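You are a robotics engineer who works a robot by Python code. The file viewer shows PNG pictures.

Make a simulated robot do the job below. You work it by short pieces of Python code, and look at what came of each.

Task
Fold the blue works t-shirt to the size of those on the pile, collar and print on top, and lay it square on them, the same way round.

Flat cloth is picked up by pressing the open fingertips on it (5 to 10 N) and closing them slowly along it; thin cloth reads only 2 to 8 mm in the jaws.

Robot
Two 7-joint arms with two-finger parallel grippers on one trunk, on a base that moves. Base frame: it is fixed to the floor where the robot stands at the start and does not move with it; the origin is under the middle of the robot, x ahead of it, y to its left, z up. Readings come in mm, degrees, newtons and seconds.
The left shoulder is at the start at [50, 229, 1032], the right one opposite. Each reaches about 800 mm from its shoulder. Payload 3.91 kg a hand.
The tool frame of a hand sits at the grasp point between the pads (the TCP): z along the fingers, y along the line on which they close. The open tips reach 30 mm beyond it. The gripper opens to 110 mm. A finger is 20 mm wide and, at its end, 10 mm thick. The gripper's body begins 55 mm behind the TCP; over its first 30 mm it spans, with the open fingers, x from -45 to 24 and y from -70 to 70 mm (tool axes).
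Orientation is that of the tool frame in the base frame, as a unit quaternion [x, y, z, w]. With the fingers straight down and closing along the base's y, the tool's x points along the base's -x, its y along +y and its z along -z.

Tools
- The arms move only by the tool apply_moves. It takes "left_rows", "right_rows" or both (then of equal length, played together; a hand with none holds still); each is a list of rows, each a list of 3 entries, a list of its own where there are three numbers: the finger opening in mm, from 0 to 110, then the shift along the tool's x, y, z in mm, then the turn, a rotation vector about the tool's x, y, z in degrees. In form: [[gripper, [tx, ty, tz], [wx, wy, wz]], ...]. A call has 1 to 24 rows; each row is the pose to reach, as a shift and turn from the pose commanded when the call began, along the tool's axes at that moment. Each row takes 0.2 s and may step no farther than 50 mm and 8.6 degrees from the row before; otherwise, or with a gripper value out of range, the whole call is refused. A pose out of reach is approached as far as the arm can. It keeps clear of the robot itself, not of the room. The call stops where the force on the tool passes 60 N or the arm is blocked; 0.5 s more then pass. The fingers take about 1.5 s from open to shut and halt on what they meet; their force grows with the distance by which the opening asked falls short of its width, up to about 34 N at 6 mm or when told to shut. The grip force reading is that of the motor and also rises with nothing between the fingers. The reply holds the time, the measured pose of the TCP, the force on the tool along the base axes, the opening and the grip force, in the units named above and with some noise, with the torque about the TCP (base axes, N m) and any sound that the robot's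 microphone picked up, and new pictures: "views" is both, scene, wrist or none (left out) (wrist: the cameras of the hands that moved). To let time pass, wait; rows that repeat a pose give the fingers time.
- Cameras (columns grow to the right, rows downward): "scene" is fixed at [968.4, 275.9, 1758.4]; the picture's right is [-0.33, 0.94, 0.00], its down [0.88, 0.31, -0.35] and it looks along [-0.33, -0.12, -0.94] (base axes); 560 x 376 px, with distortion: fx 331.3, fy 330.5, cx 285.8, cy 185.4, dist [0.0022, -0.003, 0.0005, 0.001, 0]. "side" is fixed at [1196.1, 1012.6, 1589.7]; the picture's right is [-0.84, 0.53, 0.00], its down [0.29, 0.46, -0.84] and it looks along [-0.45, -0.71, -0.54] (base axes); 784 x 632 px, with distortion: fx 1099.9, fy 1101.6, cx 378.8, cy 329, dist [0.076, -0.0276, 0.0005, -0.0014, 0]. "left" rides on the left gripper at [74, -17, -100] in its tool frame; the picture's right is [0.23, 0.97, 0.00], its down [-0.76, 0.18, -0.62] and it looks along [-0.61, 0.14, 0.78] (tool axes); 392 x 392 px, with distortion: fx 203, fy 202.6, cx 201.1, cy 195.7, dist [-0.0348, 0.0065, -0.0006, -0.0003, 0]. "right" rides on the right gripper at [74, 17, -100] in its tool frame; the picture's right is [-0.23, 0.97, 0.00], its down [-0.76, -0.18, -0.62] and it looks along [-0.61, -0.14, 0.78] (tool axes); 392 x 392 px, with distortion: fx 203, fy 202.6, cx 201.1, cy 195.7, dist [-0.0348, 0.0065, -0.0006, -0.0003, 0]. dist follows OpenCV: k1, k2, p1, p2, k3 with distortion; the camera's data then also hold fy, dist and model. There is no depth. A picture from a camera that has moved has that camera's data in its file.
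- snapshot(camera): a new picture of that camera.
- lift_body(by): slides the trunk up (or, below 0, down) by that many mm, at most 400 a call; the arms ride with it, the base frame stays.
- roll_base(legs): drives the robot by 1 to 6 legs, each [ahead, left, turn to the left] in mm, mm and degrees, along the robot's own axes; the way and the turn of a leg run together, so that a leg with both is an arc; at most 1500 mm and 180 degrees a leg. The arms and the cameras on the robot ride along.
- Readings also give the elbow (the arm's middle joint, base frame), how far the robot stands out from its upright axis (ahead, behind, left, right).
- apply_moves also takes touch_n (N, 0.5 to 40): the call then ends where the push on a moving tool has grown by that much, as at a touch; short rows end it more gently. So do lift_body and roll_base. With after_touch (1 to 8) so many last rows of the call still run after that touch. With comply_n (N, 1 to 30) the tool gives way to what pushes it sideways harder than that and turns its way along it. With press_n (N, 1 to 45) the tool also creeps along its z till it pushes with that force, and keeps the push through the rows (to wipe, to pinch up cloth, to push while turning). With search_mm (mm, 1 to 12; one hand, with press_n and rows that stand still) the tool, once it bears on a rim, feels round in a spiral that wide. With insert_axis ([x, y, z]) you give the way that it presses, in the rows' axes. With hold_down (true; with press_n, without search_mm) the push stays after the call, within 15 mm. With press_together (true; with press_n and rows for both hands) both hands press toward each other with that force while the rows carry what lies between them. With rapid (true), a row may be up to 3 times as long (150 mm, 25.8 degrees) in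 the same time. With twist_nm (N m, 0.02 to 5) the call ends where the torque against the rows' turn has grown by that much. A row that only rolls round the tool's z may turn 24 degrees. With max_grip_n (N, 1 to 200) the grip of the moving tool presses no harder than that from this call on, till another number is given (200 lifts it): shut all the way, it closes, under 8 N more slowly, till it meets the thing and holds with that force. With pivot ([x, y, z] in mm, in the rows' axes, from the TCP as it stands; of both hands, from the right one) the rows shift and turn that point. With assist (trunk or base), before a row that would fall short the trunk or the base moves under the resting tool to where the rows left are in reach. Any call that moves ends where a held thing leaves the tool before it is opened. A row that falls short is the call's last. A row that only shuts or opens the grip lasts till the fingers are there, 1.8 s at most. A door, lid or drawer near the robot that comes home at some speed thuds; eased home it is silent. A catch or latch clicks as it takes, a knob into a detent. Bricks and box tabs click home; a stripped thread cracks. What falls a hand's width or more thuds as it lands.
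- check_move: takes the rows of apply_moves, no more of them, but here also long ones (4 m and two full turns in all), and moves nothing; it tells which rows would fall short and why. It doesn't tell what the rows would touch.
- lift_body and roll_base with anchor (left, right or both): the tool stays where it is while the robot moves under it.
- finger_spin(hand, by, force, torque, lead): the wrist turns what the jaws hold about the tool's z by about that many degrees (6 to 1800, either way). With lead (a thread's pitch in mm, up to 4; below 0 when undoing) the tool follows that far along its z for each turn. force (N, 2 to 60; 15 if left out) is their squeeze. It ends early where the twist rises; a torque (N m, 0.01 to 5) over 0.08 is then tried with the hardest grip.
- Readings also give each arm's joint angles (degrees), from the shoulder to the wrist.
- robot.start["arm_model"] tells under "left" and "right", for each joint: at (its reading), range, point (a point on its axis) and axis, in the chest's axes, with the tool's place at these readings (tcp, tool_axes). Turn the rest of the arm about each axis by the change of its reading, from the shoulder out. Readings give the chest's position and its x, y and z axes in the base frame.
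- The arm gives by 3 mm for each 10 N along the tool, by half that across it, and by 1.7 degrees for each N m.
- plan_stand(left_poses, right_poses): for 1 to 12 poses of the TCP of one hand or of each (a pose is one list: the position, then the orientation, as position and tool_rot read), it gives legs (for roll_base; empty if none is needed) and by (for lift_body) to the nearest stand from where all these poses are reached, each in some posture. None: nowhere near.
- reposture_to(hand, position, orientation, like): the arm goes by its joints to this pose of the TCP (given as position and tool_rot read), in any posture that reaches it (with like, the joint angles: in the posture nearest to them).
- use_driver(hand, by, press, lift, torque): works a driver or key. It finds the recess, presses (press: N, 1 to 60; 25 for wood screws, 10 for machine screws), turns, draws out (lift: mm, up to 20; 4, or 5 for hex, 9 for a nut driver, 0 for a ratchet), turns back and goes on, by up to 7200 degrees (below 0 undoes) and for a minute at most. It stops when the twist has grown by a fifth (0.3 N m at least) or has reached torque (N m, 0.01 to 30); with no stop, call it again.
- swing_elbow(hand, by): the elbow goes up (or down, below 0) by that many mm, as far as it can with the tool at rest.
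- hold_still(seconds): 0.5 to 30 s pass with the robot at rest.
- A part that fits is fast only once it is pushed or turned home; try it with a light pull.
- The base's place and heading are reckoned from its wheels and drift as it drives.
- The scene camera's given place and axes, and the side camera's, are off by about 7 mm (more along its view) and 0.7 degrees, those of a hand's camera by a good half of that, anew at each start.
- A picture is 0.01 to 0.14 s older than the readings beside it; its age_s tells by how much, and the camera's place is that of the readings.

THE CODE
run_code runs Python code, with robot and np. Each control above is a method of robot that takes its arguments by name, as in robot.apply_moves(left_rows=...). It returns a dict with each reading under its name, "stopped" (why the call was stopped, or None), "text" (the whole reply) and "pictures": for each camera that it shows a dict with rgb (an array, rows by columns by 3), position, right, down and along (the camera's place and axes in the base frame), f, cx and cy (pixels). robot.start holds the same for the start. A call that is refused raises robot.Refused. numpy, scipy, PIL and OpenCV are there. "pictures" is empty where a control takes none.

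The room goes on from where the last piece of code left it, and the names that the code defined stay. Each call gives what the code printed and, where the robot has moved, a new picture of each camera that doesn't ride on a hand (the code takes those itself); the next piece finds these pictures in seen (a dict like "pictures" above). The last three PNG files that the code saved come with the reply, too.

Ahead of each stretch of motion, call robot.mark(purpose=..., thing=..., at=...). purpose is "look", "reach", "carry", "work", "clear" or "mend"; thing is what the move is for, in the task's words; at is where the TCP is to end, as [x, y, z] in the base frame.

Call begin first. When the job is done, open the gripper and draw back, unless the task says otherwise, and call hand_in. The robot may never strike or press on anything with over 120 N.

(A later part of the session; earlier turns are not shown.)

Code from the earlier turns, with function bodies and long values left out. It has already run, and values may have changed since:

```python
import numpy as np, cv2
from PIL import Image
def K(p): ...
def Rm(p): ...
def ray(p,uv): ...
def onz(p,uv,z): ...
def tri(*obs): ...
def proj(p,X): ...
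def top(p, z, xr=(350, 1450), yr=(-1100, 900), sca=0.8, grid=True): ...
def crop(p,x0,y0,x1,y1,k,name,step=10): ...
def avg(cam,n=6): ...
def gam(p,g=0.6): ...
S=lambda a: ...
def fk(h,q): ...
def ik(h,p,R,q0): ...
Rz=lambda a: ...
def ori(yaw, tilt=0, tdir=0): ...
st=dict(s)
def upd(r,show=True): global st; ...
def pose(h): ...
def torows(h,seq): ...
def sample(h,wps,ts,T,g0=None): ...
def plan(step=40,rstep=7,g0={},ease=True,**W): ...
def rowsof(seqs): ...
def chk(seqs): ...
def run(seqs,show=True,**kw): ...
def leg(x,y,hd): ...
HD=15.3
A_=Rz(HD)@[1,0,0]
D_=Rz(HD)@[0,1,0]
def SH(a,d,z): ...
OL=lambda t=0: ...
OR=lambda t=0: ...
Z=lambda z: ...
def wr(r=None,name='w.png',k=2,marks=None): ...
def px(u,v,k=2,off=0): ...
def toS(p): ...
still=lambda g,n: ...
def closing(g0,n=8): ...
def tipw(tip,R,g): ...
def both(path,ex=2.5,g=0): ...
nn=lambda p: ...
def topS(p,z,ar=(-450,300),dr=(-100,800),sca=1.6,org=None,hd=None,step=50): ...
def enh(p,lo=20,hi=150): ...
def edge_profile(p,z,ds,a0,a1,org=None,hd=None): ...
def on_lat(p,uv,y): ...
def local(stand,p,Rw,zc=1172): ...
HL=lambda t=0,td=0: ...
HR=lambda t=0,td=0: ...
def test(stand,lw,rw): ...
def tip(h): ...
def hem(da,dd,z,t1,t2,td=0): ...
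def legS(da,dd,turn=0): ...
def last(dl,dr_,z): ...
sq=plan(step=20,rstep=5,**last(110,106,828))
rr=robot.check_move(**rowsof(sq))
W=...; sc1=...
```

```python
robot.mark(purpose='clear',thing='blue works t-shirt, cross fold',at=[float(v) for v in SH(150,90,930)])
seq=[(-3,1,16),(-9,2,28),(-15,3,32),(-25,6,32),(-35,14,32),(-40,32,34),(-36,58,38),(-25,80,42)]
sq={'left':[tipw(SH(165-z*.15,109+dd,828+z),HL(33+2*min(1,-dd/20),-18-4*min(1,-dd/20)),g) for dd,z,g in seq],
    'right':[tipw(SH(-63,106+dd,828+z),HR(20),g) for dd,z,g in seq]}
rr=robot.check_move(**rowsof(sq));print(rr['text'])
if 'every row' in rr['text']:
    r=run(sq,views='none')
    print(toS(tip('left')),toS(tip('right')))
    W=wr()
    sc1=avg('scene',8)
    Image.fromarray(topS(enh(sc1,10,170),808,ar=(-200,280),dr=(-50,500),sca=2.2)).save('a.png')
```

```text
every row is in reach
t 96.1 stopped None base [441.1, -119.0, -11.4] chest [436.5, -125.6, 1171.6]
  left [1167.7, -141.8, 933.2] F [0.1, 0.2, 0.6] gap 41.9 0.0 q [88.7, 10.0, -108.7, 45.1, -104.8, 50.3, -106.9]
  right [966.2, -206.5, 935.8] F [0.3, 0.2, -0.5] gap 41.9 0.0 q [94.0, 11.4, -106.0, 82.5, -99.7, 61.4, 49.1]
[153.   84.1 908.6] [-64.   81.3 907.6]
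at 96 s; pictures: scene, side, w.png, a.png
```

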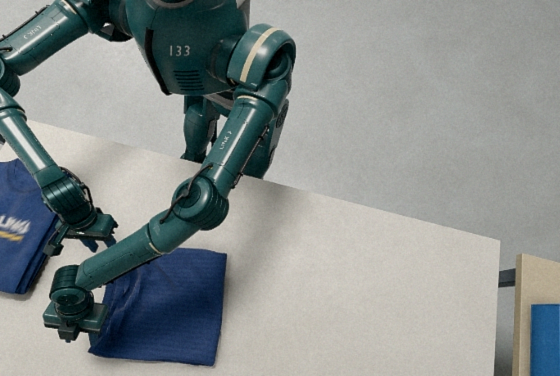

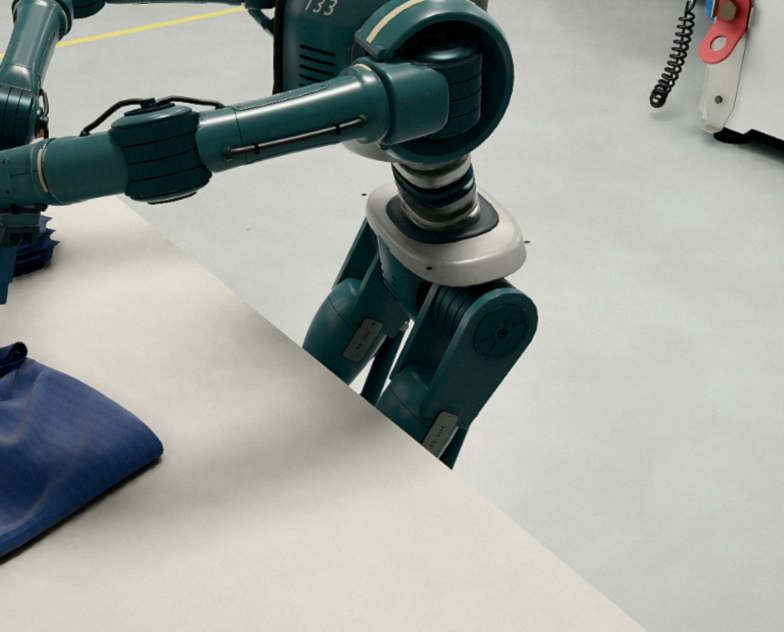

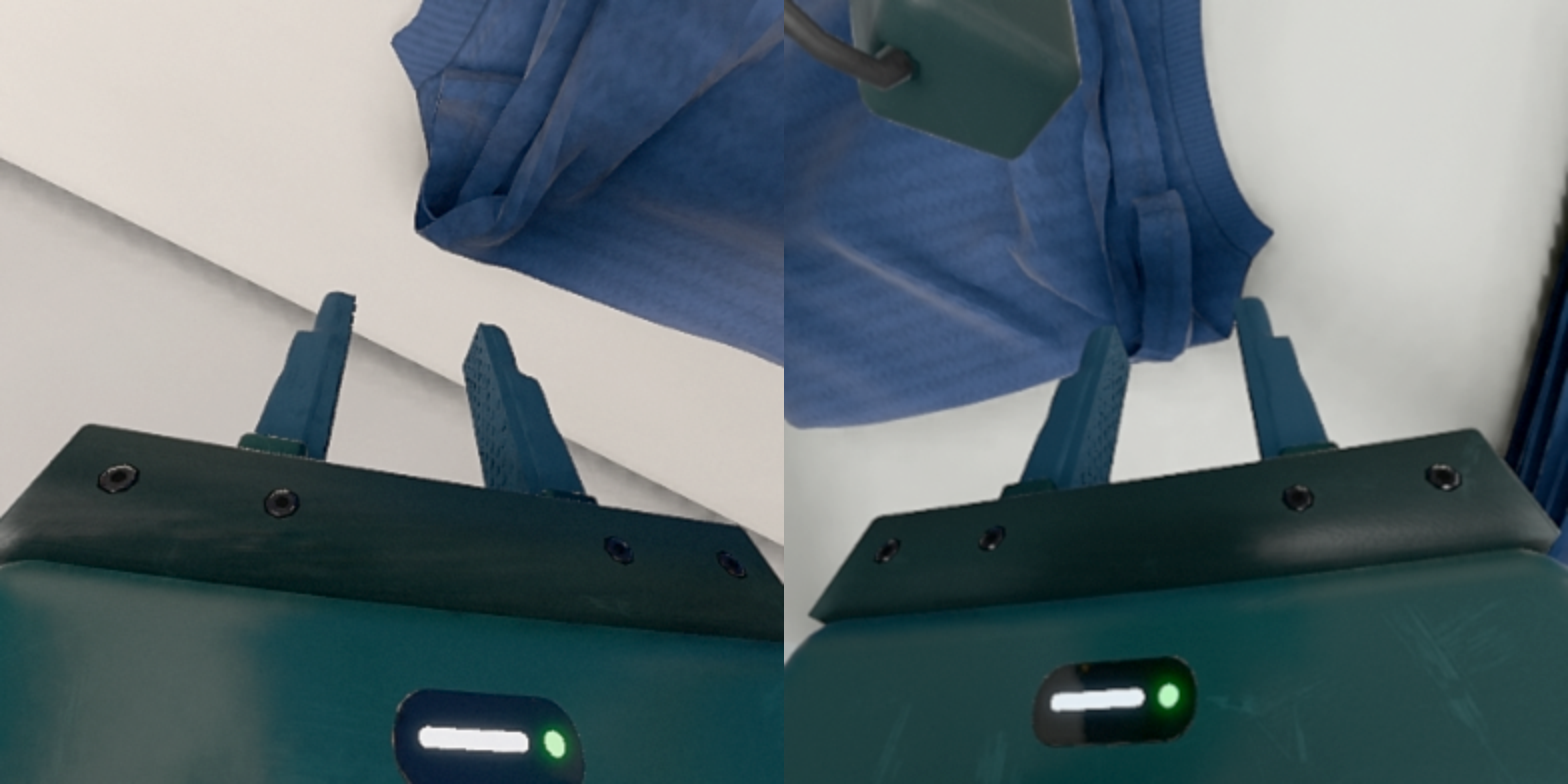

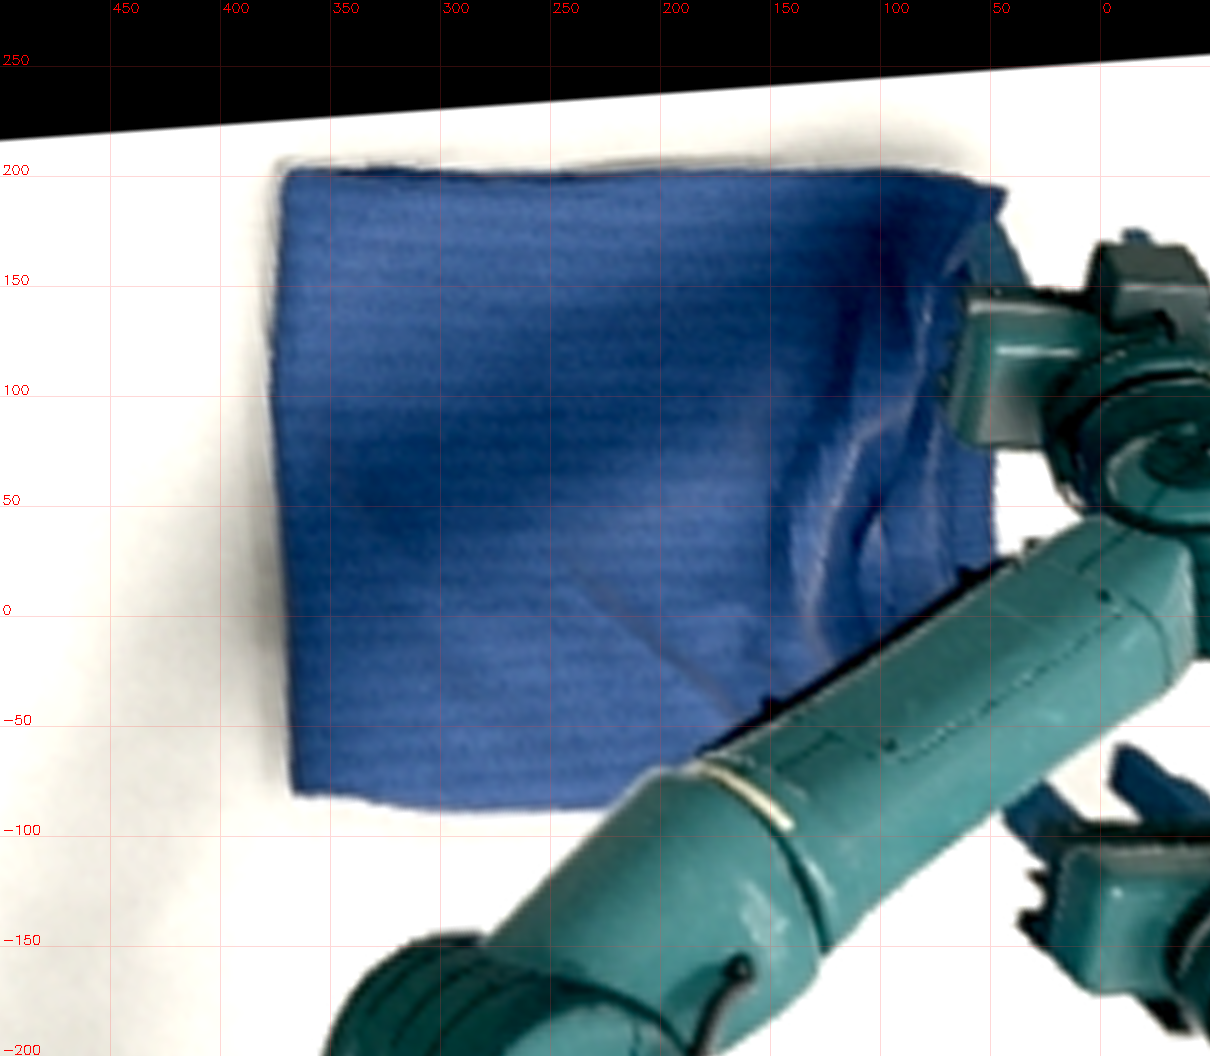

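```python
robot.mark(purpose='reach',thing='folded t-shirt, both corners of the cross fold',at=[float(v) for v in SH(168,372,840)])
test((-540,405,-25),tipw(SH(168,372,810),HL(6),0),tipw(SH(-58,372,810),HR(9),0))
print(nn(SH(-540,405,0)))
r=upd(robot.roll_base(legs=[legS(23,105,1.5)]))
print(toS(np.array(st['chest position'])),toS(tip('left')),toS(tip('right')))
lw=tipw(SH(168,372,872),HL(7),42);rw=tipw(SH(-58,372,872),HR(10),42)
sq=plan(step=35,rstep=6,left=[lw],right=[rw])
sq2=plan(step=42,left=[lw,tipw(SH(168,372,803),HL(7),40)],right=[rw,tipw(SH(-58,372,803),HR(10),40)])
rr=robot.check_move(**rowsof(sq2));print(rr['text'])
if 'every row' in rr['text']:
    r=run(sq,views='none')
    W=wr()
    sc1=avg('scene',8)
    Image.fromarray(topS(enh(sc1,10,170),808,ar=(-200,280),dr=(-50,500),sca=2.2)).save('a.png')
```

```text
(-540, 405, -25) [(array([  79.,   16., -100.,   27.,  -87.,   69., -143.]), 0.0), (array([  71.,  -16.,  -93.,   57., -114.,   77.,   51.]), 0.0)] gap 137
-209.00750925945414
t 98.2 stopped None base [429.7, -16.8, -9.4] chest [429.9, -17.4, 1171.8]
  left [1161.7, -12.8, 932.6] F [0.1, 0.3, 0.2] gap 41.9 0.1 q [88.6, 9.9, -108.6, 44.9, -104.7, 50.3, -107.1]
  right [962.3, -83.5, 936.5] F [0.1, 0.3, -0.2] gap 41.9 0.1 q [94.0, 11.4, -106.0, 82.4, -99.7, 61.4, 49.0]
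[-541.8  405.2 1171.8] [181.4 210.5 908. ] [-35.3 201.2 908.4]
every row is in reach
t 100.1 stopped None base [429.6, -16.5, -9.4] chest [429.8, -17.3, 1171.8]
  left [1118.9, 137.2, 901.6] F [0.0, 0.2, 0.5] gap 41.9 0.2 q [86.2, 21.1, -103.0, 38.2, -85.5, 73.3, -137.4]
  right [900.0, 77.2, 900.9] F [0.4, 0.3, -0.4] gap 41.9 0.0 q [87.8, -15.8, -104.4, 63.5, -94.2, 70.8, 56.3]
at 100 s; pictures: scene, side, w.png, a.png
```

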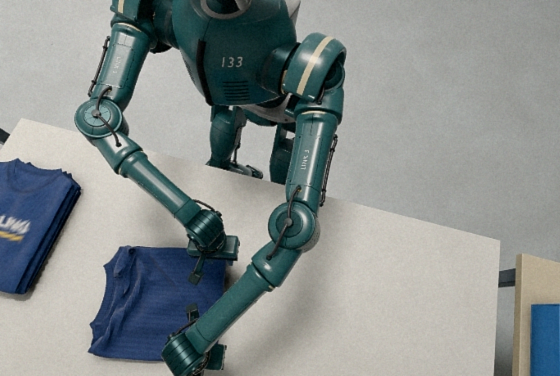

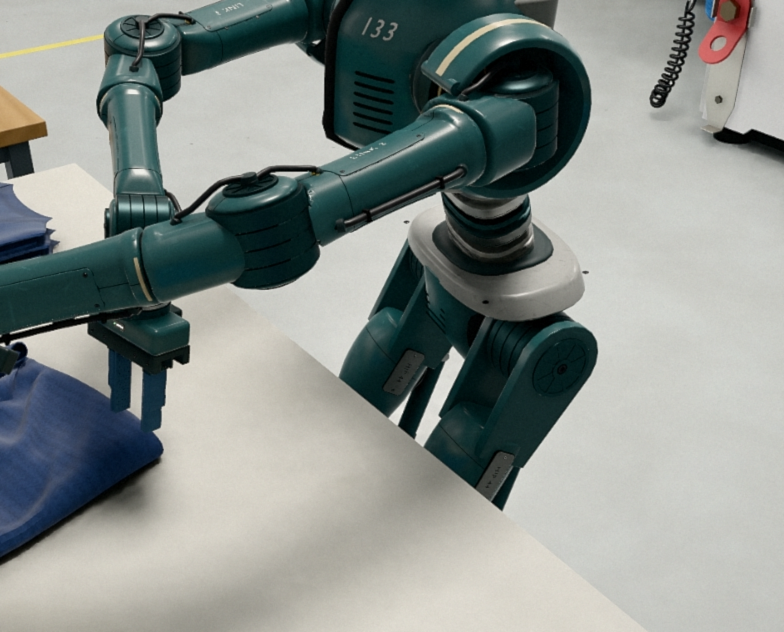

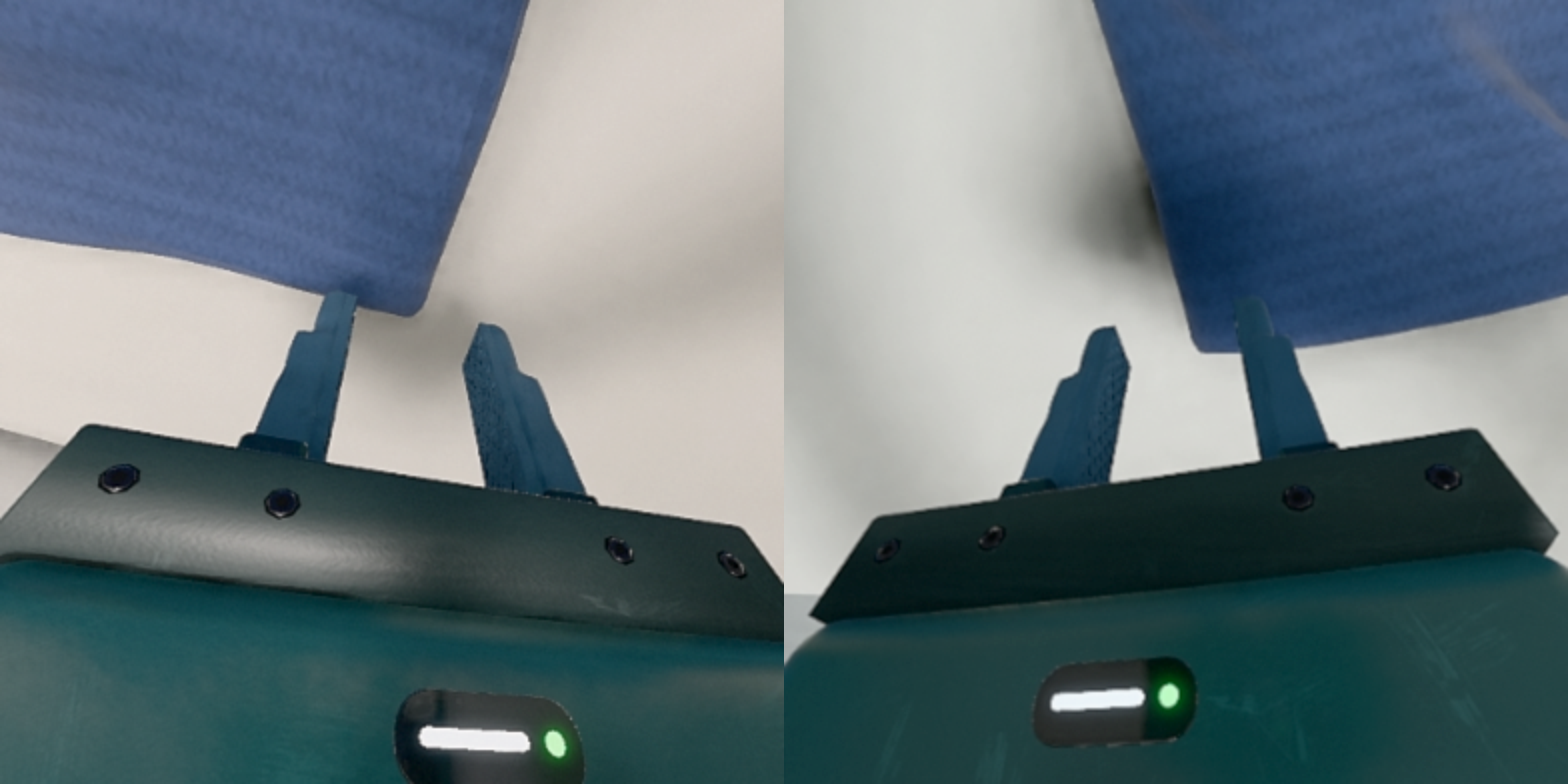

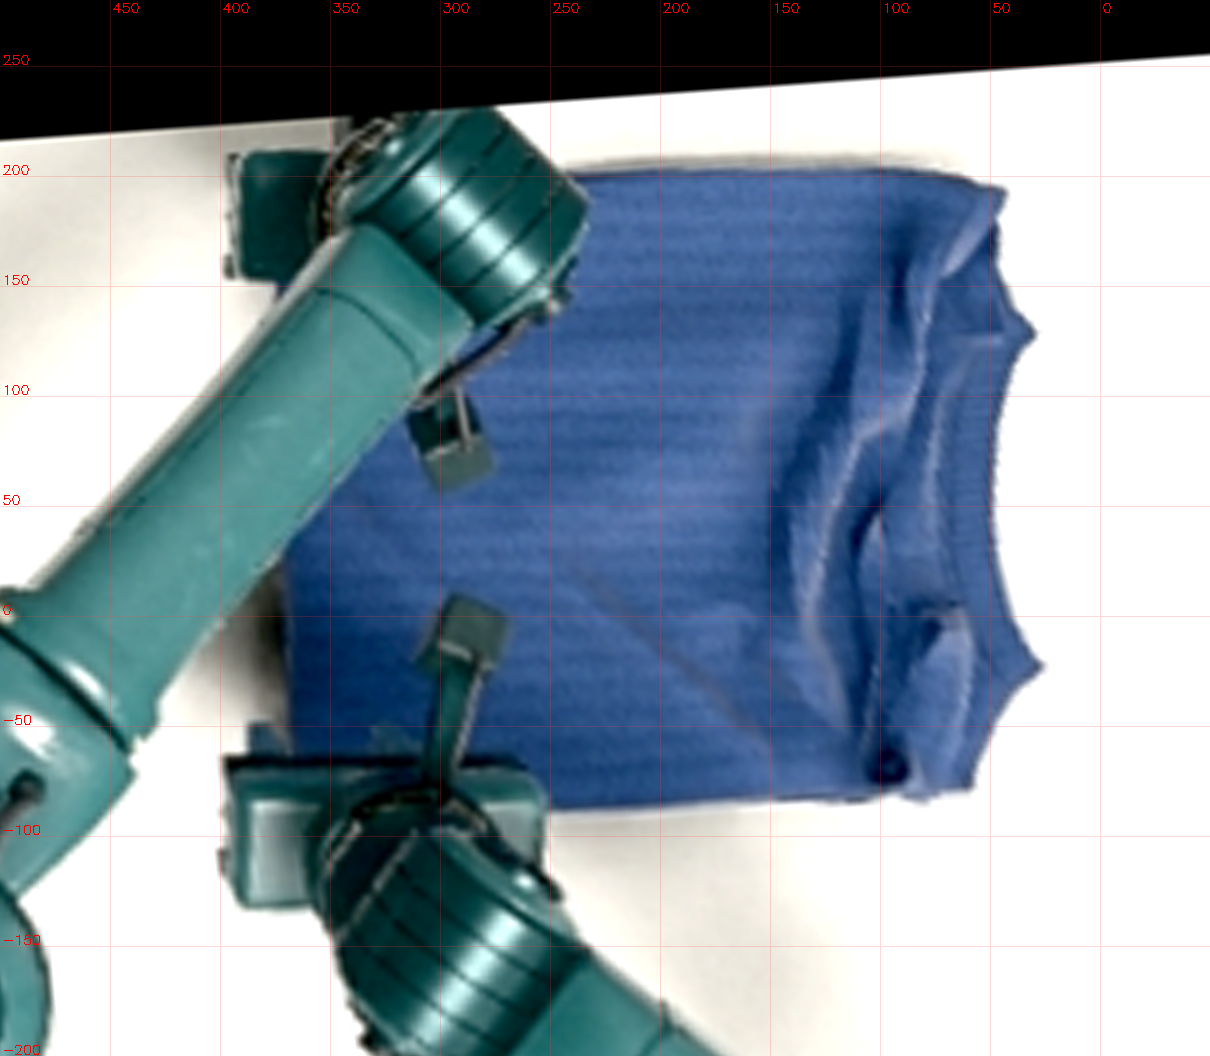

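```python
for z in(808,815):
    print('L corner',toS(onz(W['left'],px(420,316),z)),'fold',toS(onz(W['left'],px(436,265),z)),toS(onz(W['left'],px(530,0),z)),'side',toS(onz(W['left'],px(350,303),z)))
    print('R corner',toS(onz(W['right'],px(1196,352,2,784),z)),'fold',toS(onz(W['right'],px(1176,268,2,784),z)),toS(onz(W['right'],px(1092,0,2,784),z)),'side',toS(onz(W['right'],px(1350,343,2,784),z)))
sd1=avg('side');x,e=tri((sc1,proj(sc1,SH(-80,367,808))[0]),(sd1,(162,452)));print(toS(x),e)
```

```text
L corner [201.8 388.4 808. ] fold [170.9 388.4 808. ] [ 71.7 391.8 808. ] side [202.9 350.3 808. ]
R corner [-93.1 377.1 808. ] fold [-47.1 377.3 808. ] [ 59.2 385.2 808. ] side [-104.6  295.6  808. ]
L corner [197.2 387.2 815. ] fold [167.4 387.2 815. ] [ 72.  390.5 815. ] side [198.2 350.5 815. ]
R corner [-90.2 376.3 815. ] fold [-45.8 376.5 815. ] [ 56.8 384.2 815. ] side [-101.3  297.6  815. ]
[-80.8 366.2 803.2] [np.float64(0.16360634249600184), np.float64(0.16360634249576783)]
at 100 s; pictures: none, as the robot has not moved
```

```python
r=run(plan(step=20,left=[tipw(SH(169,370,822),HL(7),44)],right=[tipw(SH(-60,359,822),HR(10),44)]),views='none',show=False)
r=upd(robot.apply_moves(left_rows=still(44,8),right_rows=still(44,8),press_n=7,views='none'))
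print(toS(tip('left')),toS(tip('right')))
W=wr(name='a.png')
if all(4<st[h+'_ft_force'][2]<12 for h in('left','right')):
    r=upd(robot.apply_moves(left_rows=closing(44,4),right_rows=closing(44,4),press_n=7,views='none'))
print(toS(tip('left')),toS(tip('right')))
W=wr()
```

```text
t 103.6 stopped None base [429.6, -16.4, -9.4] chest [428.9, -17.4, 1171.9]
  left [1123.4, 135.8, 839.5] F [-1.1, 1.1, 6.1] gap 44.8 0.0 q [78.6, 14.1, -102.0, 23.8, -85.1, 67.8, -144.2]
  right [903.8, 63.4, 841.6] F [-0.4, -0.2, 4.9] gap 45.0 0.1 q [81.6, -15.9, -109.0, 59.8, -97.7, 66.0, 55.4]
[171.4 369.9 809.7] [-58.1 357.8 812.1]
t 106.8 stopped None base [429.7, -16.4, -9.4] chest [428.9, -17.2, 1171.9]
  left [1124.2, 135.7, 841.5] F [0.1, 1.1, 7.3] gap 8.1 19.5 q [78.6, 13.4, -101.9, 22.4, -85.0, 68.4, -144.9]
  right [904.1, 65.5, 841.9] F [1.6, 2.1, 7.0] gap 3.6 34.1 q [81.6, -15.9, -108.9, 59.8, -97.8, 65.7, 55.1]
[172.1 369.7 811.7] [-57.1 359.9 812.4]
at 107 s; pictures: scene, side, a.png, w.png
```

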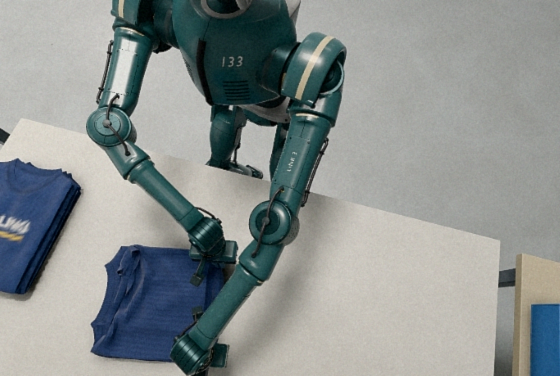

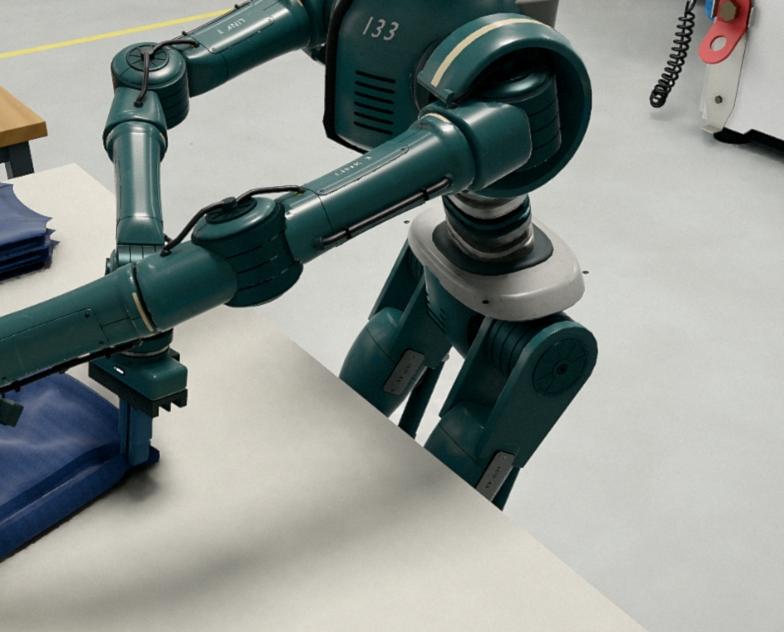

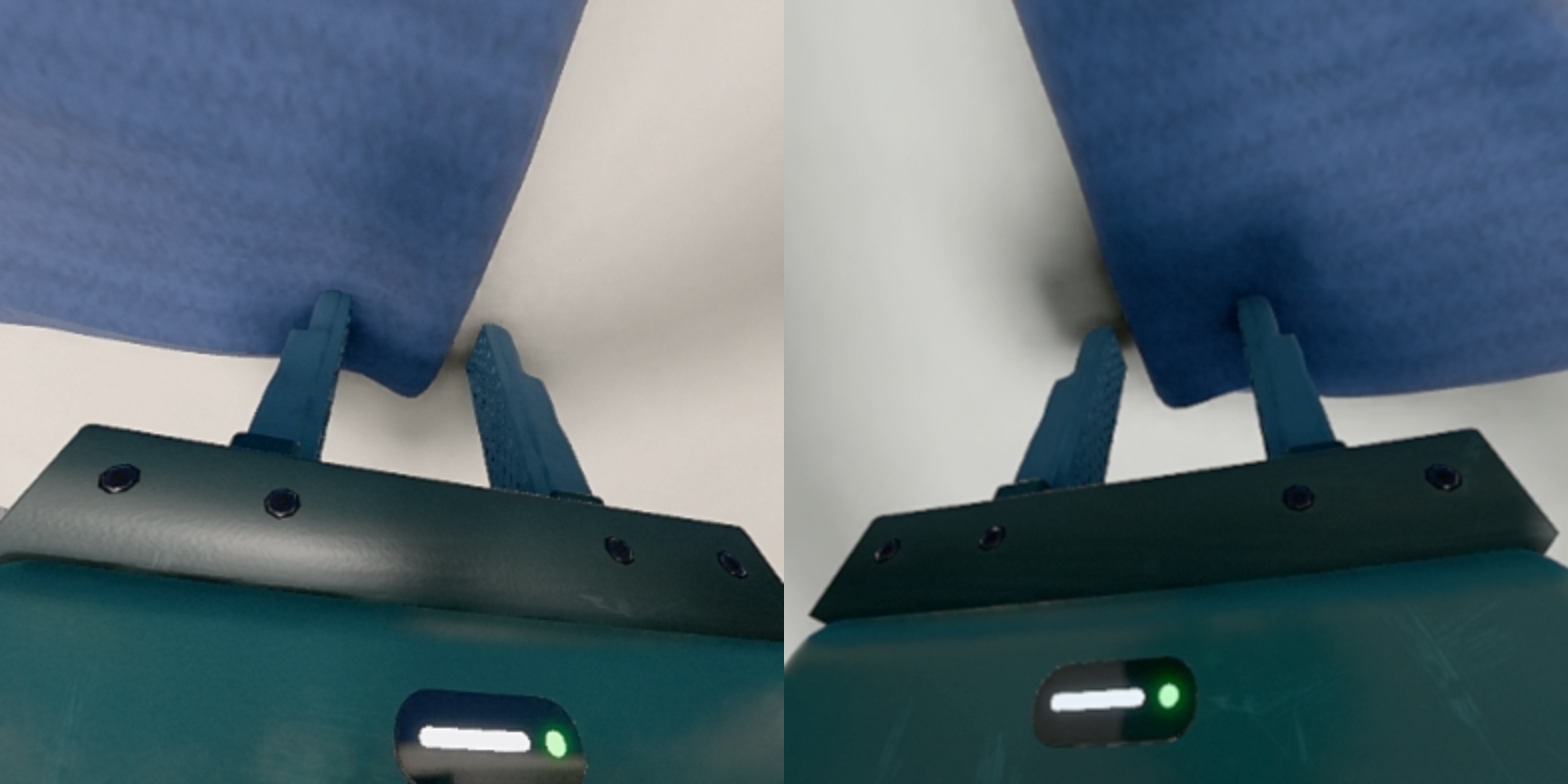

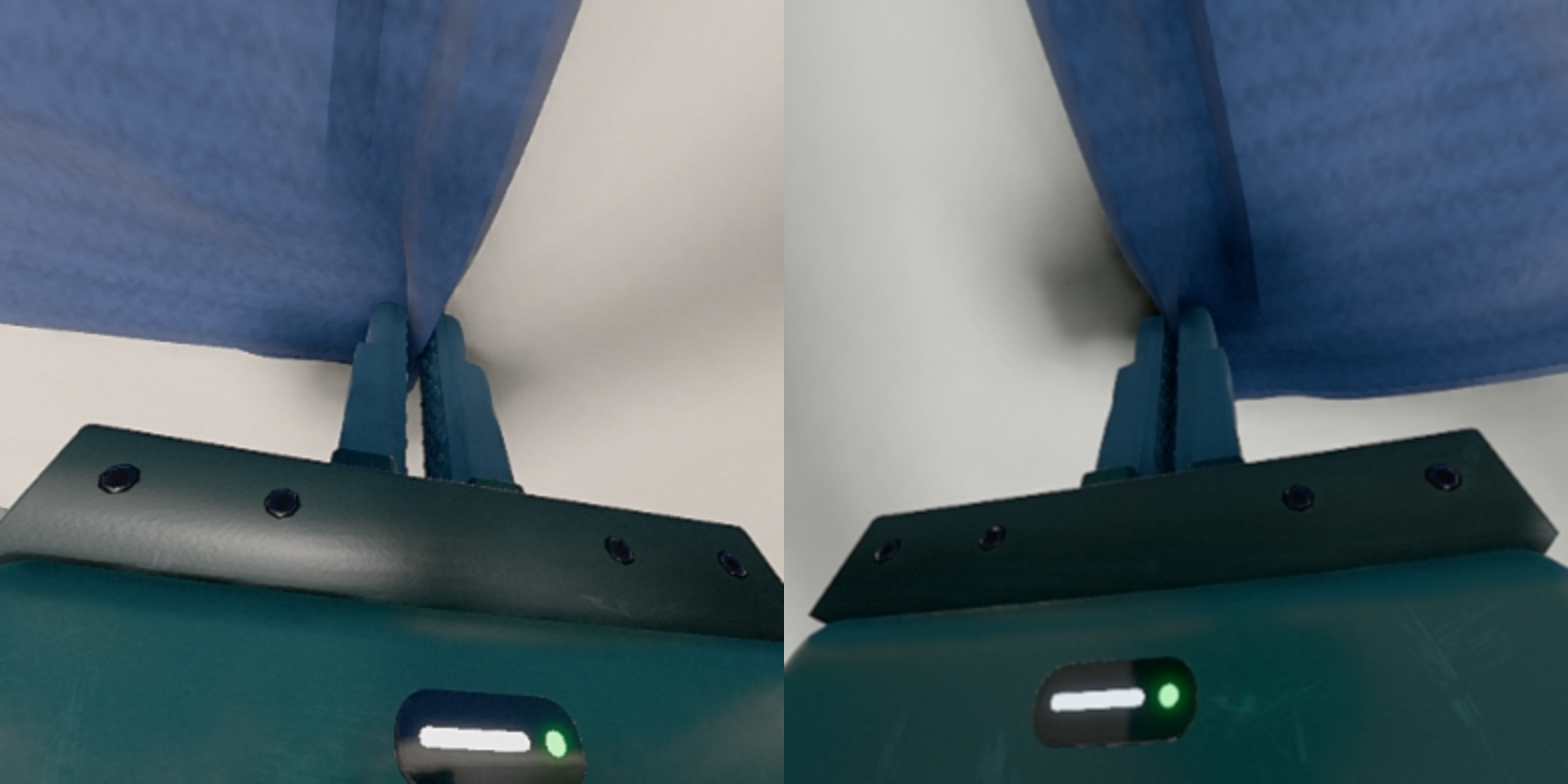

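```python
robot.mark(purpose='carry',thing='folded t-shirt onto the pile',at=[1150.,-665.,905.])
tl,tr=toS(tip('left')),toS(tip('right'));HLn=np.linalg.norm((tl-tr)[:2])/2;ph0=np.degrees(np.arctan2(tl[1]-tr[1],tl[0]-tr[0]));print(HLn,ph0,(tl+tr)/2)
def pk(M,ph,t1,t2,td):
    # M: middle of the tips (base frame); ph: heading of right->left; td: heading of the lean
    u=Rz(ph)@np.array([HLn+1,0,0]);y=ph-ph0
    return tipw(np.array(M)+u,ori(y,t1,td),0),tipw(np.array(M)-u,ori(y-180,t2,td),0)
def PK(*ws): return dict(left=[w[0] for w in ws],right=[w[1] for w in ws])
p1=HD+ph0
w_a=pk(SH(57,362,870),p1,8,10,HD);w_b=pk(SH(45,340,1000),p1,13,12,HD)
w_c=pk(SH(-15,305,1170),p1+8,22,22,HD-5);w_d=pk(SH(-120,275,1215),p1+36,26,26,HD-15);w_e=pk(SH(-215,255,1215),90-9.4,28,28,-9.4)
chk(plan(step=45,rstep=8,**PK(w_a,w_b,w_c,w_d,w_e)))
sq=plan(step=25,**PK(w_a,w_b))
rr=robot.check_move(**rowsof(sq));print(rr['text'])
if 'every row' in rr['text']:
    r=run(sq,views='none')
    W=wr()
```

```text
114.68248916957694 2.430519035144789 [ 57.5 364.8 812.1]
18 rows: every row is in reach
every row is in reach
t 109.1 stopped None base [429.7, -16.4, -9.4] chest [429.7, -17.3, 1171.8]
  left [1116.7, 107.4, 1025.3] F [-0.1, 0.0, 0.1] gap 6.8 15.3 q [98.8, 23.1, -101.9, 50.0, -88.6, 81.0, -128.2]
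  right [897.8, 36.1, 1025.9] F [0.9, 0.1, -0.6] gap 3.4 34.4 q [100.7, -5.7, -95.3, 76.2, -88.0, 79.9, 57.7]
at 109 s; pictures: scene, side, w.png
```

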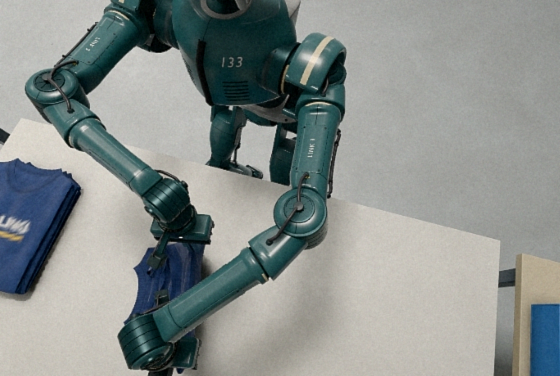

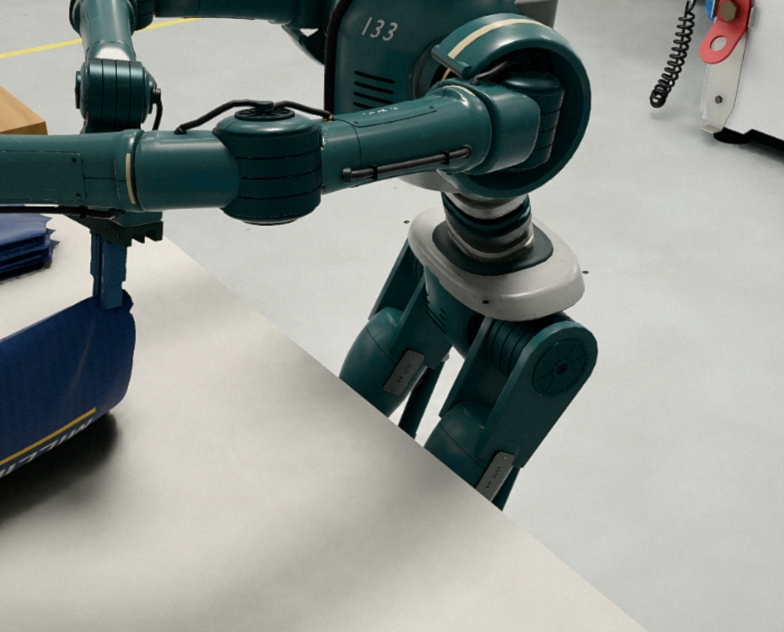

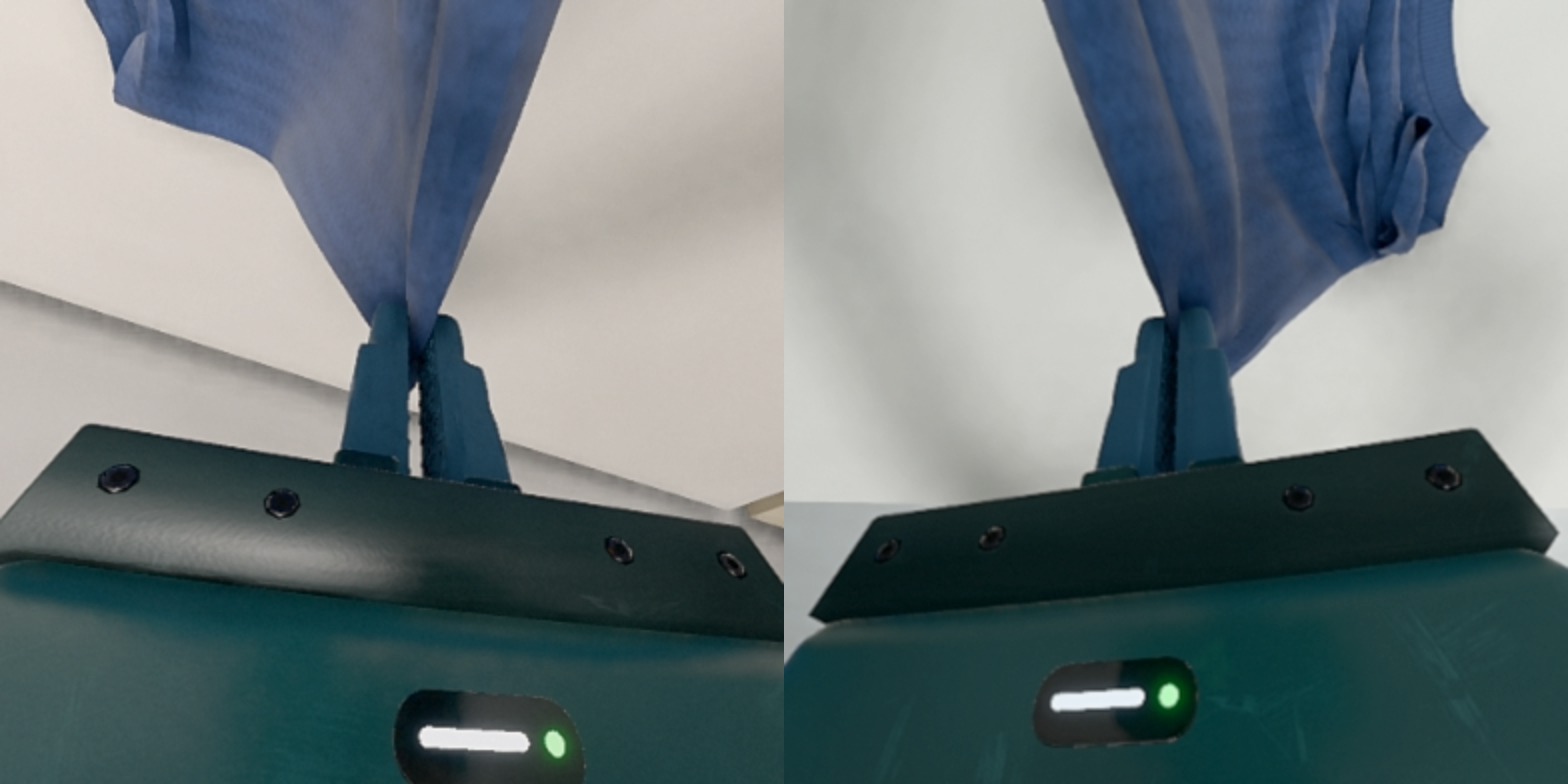

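```python
sq=plan(step=30,rstep=5,**PK(w_c,w_d,w_e))
rr=robot.check_move(**rowsof(sq));print(len(sq['left']),rr['text'])
if 'every row' in rr['text']:
    r=run(sq,views='none')
    W=wr()
    sc1=avg('scene',8);sd1=avg('side',8)
    crop(gam(sc1),100,80,320,280,5,'a.png');crop(gam(sd1,.5),60,0,460,420,3,'b.png',step=20)
```

```text
19 every row is in reach
t 113.8 stopped None base [429.7, -16.4, -9.4] chest [429.8, -17.2, 1171.8]
  left [789.0, 39.6, 1240.0] F [0.1, -0.8, -0.5] gap 6.1 13.1 q [136.9, 39.2, -87.7, 121.6, -70.2, 94.6, -8.8]
  right [753.3, -187.2, 1241.4] F [0.5, 1.3, -1.0] gap 3.4 33.9 q [127.8, 37.9, -78.0, 120.7, -73.6, 101.4, -2.8]
at 117 s; pictures: scene, side, w.png, a.png, b.png
```

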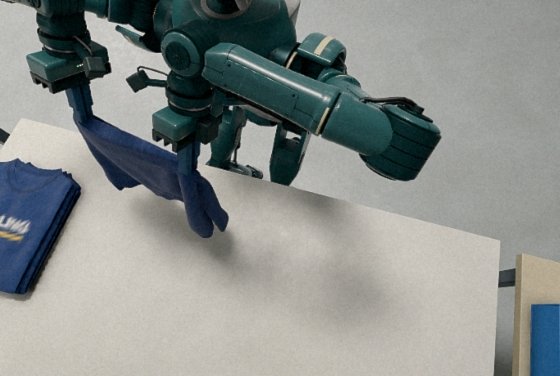

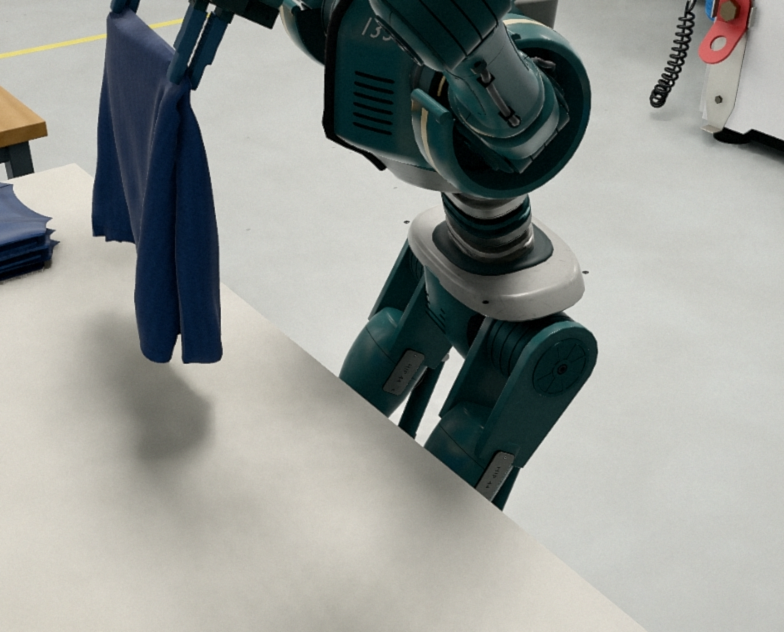

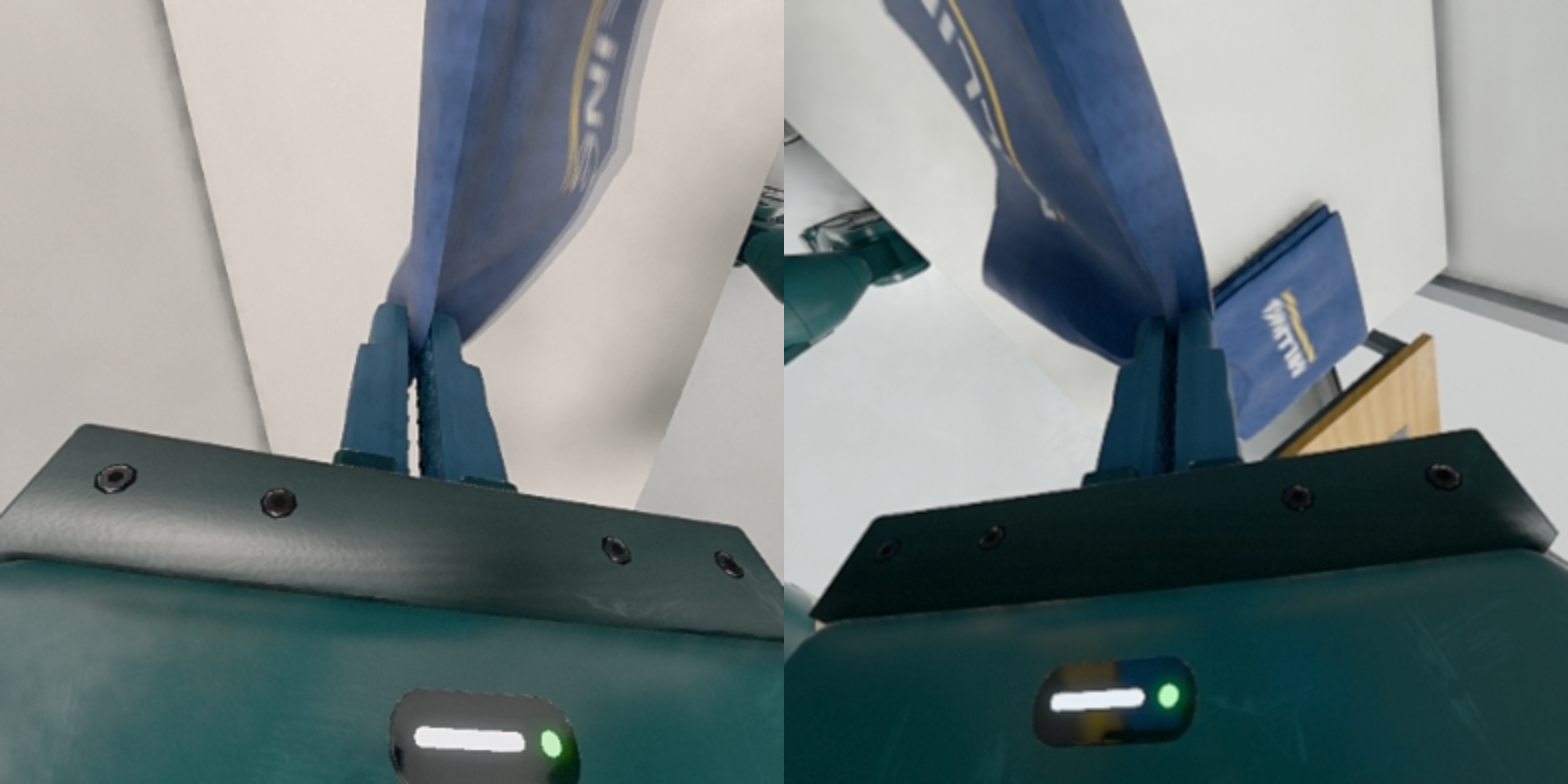

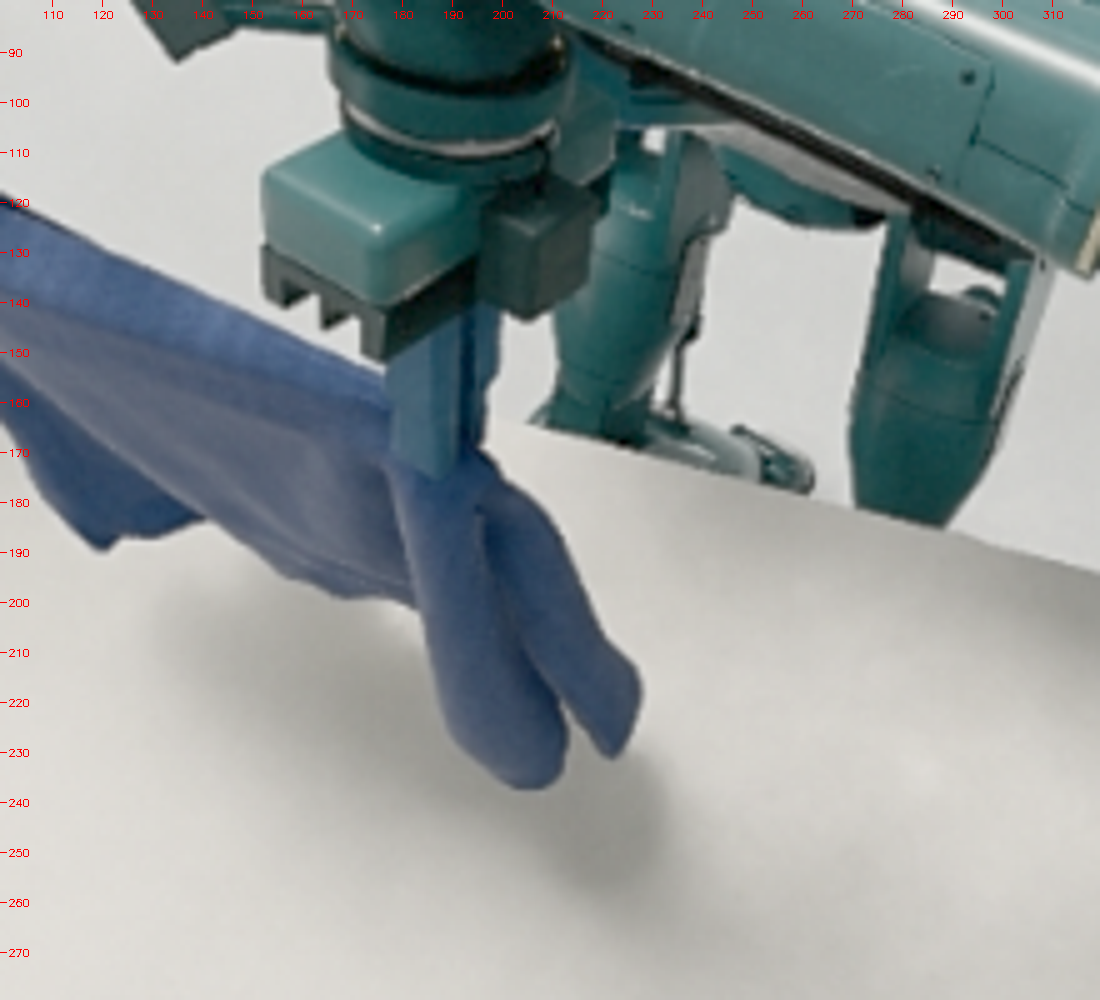

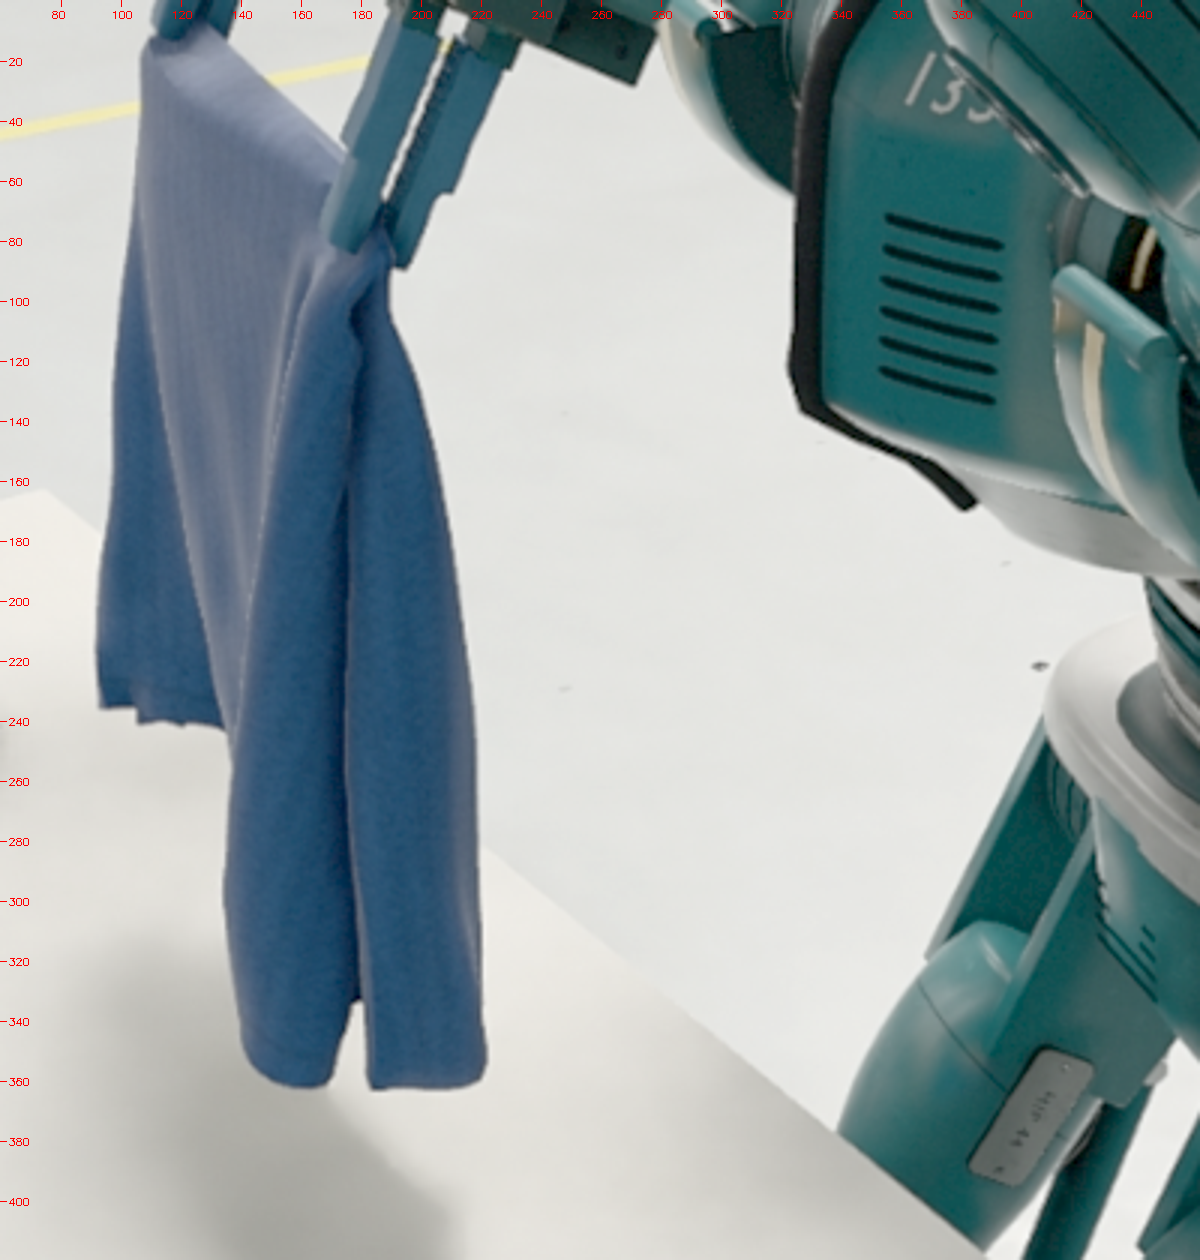

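```python
pr_=avg('right',10)
Image.fromarray(topS(gam(pr_,.8),856,ar=(750,1300),dr=(-820,-330),sca=2,org=np.zeros(3),hd=0)).save('a.png')
Image.fromarray(topS(gam(sc1,.8),850,ar=(750,1300),dr=(-820,-330),sca=2,org=np.zeros(3),hd=0)).save('b.png')
for n_,a,b in[('hem L',(207,237),(160,361)),('shoulder L',(222,231),(184,362)),('hem R',(120,189),(94,235))]:
    print(n_,tri((sc1,a),(sd1,b)))
print(tip('left'),tip('right'))
```

```text
hem L (array([864.3,  22.7, 892.6]), [np.float64(5.341148170967417), np.float64(5.341148170967242)])
shoulder L (array([842.9,  54.7, 903. ]), [np.float64(0.07436187482485224), np.float64(0.07436187482470141)])
hem R (array([ 831.4, -244.4,  922.3]), [np.float64(0.7267934774384368), np.float64(0.7267934774381141)])
[ 803.    37.5 1213.5] [ 767.1 -189.6 1214.9]
at 117 s; pictures: a.png, b.png
```

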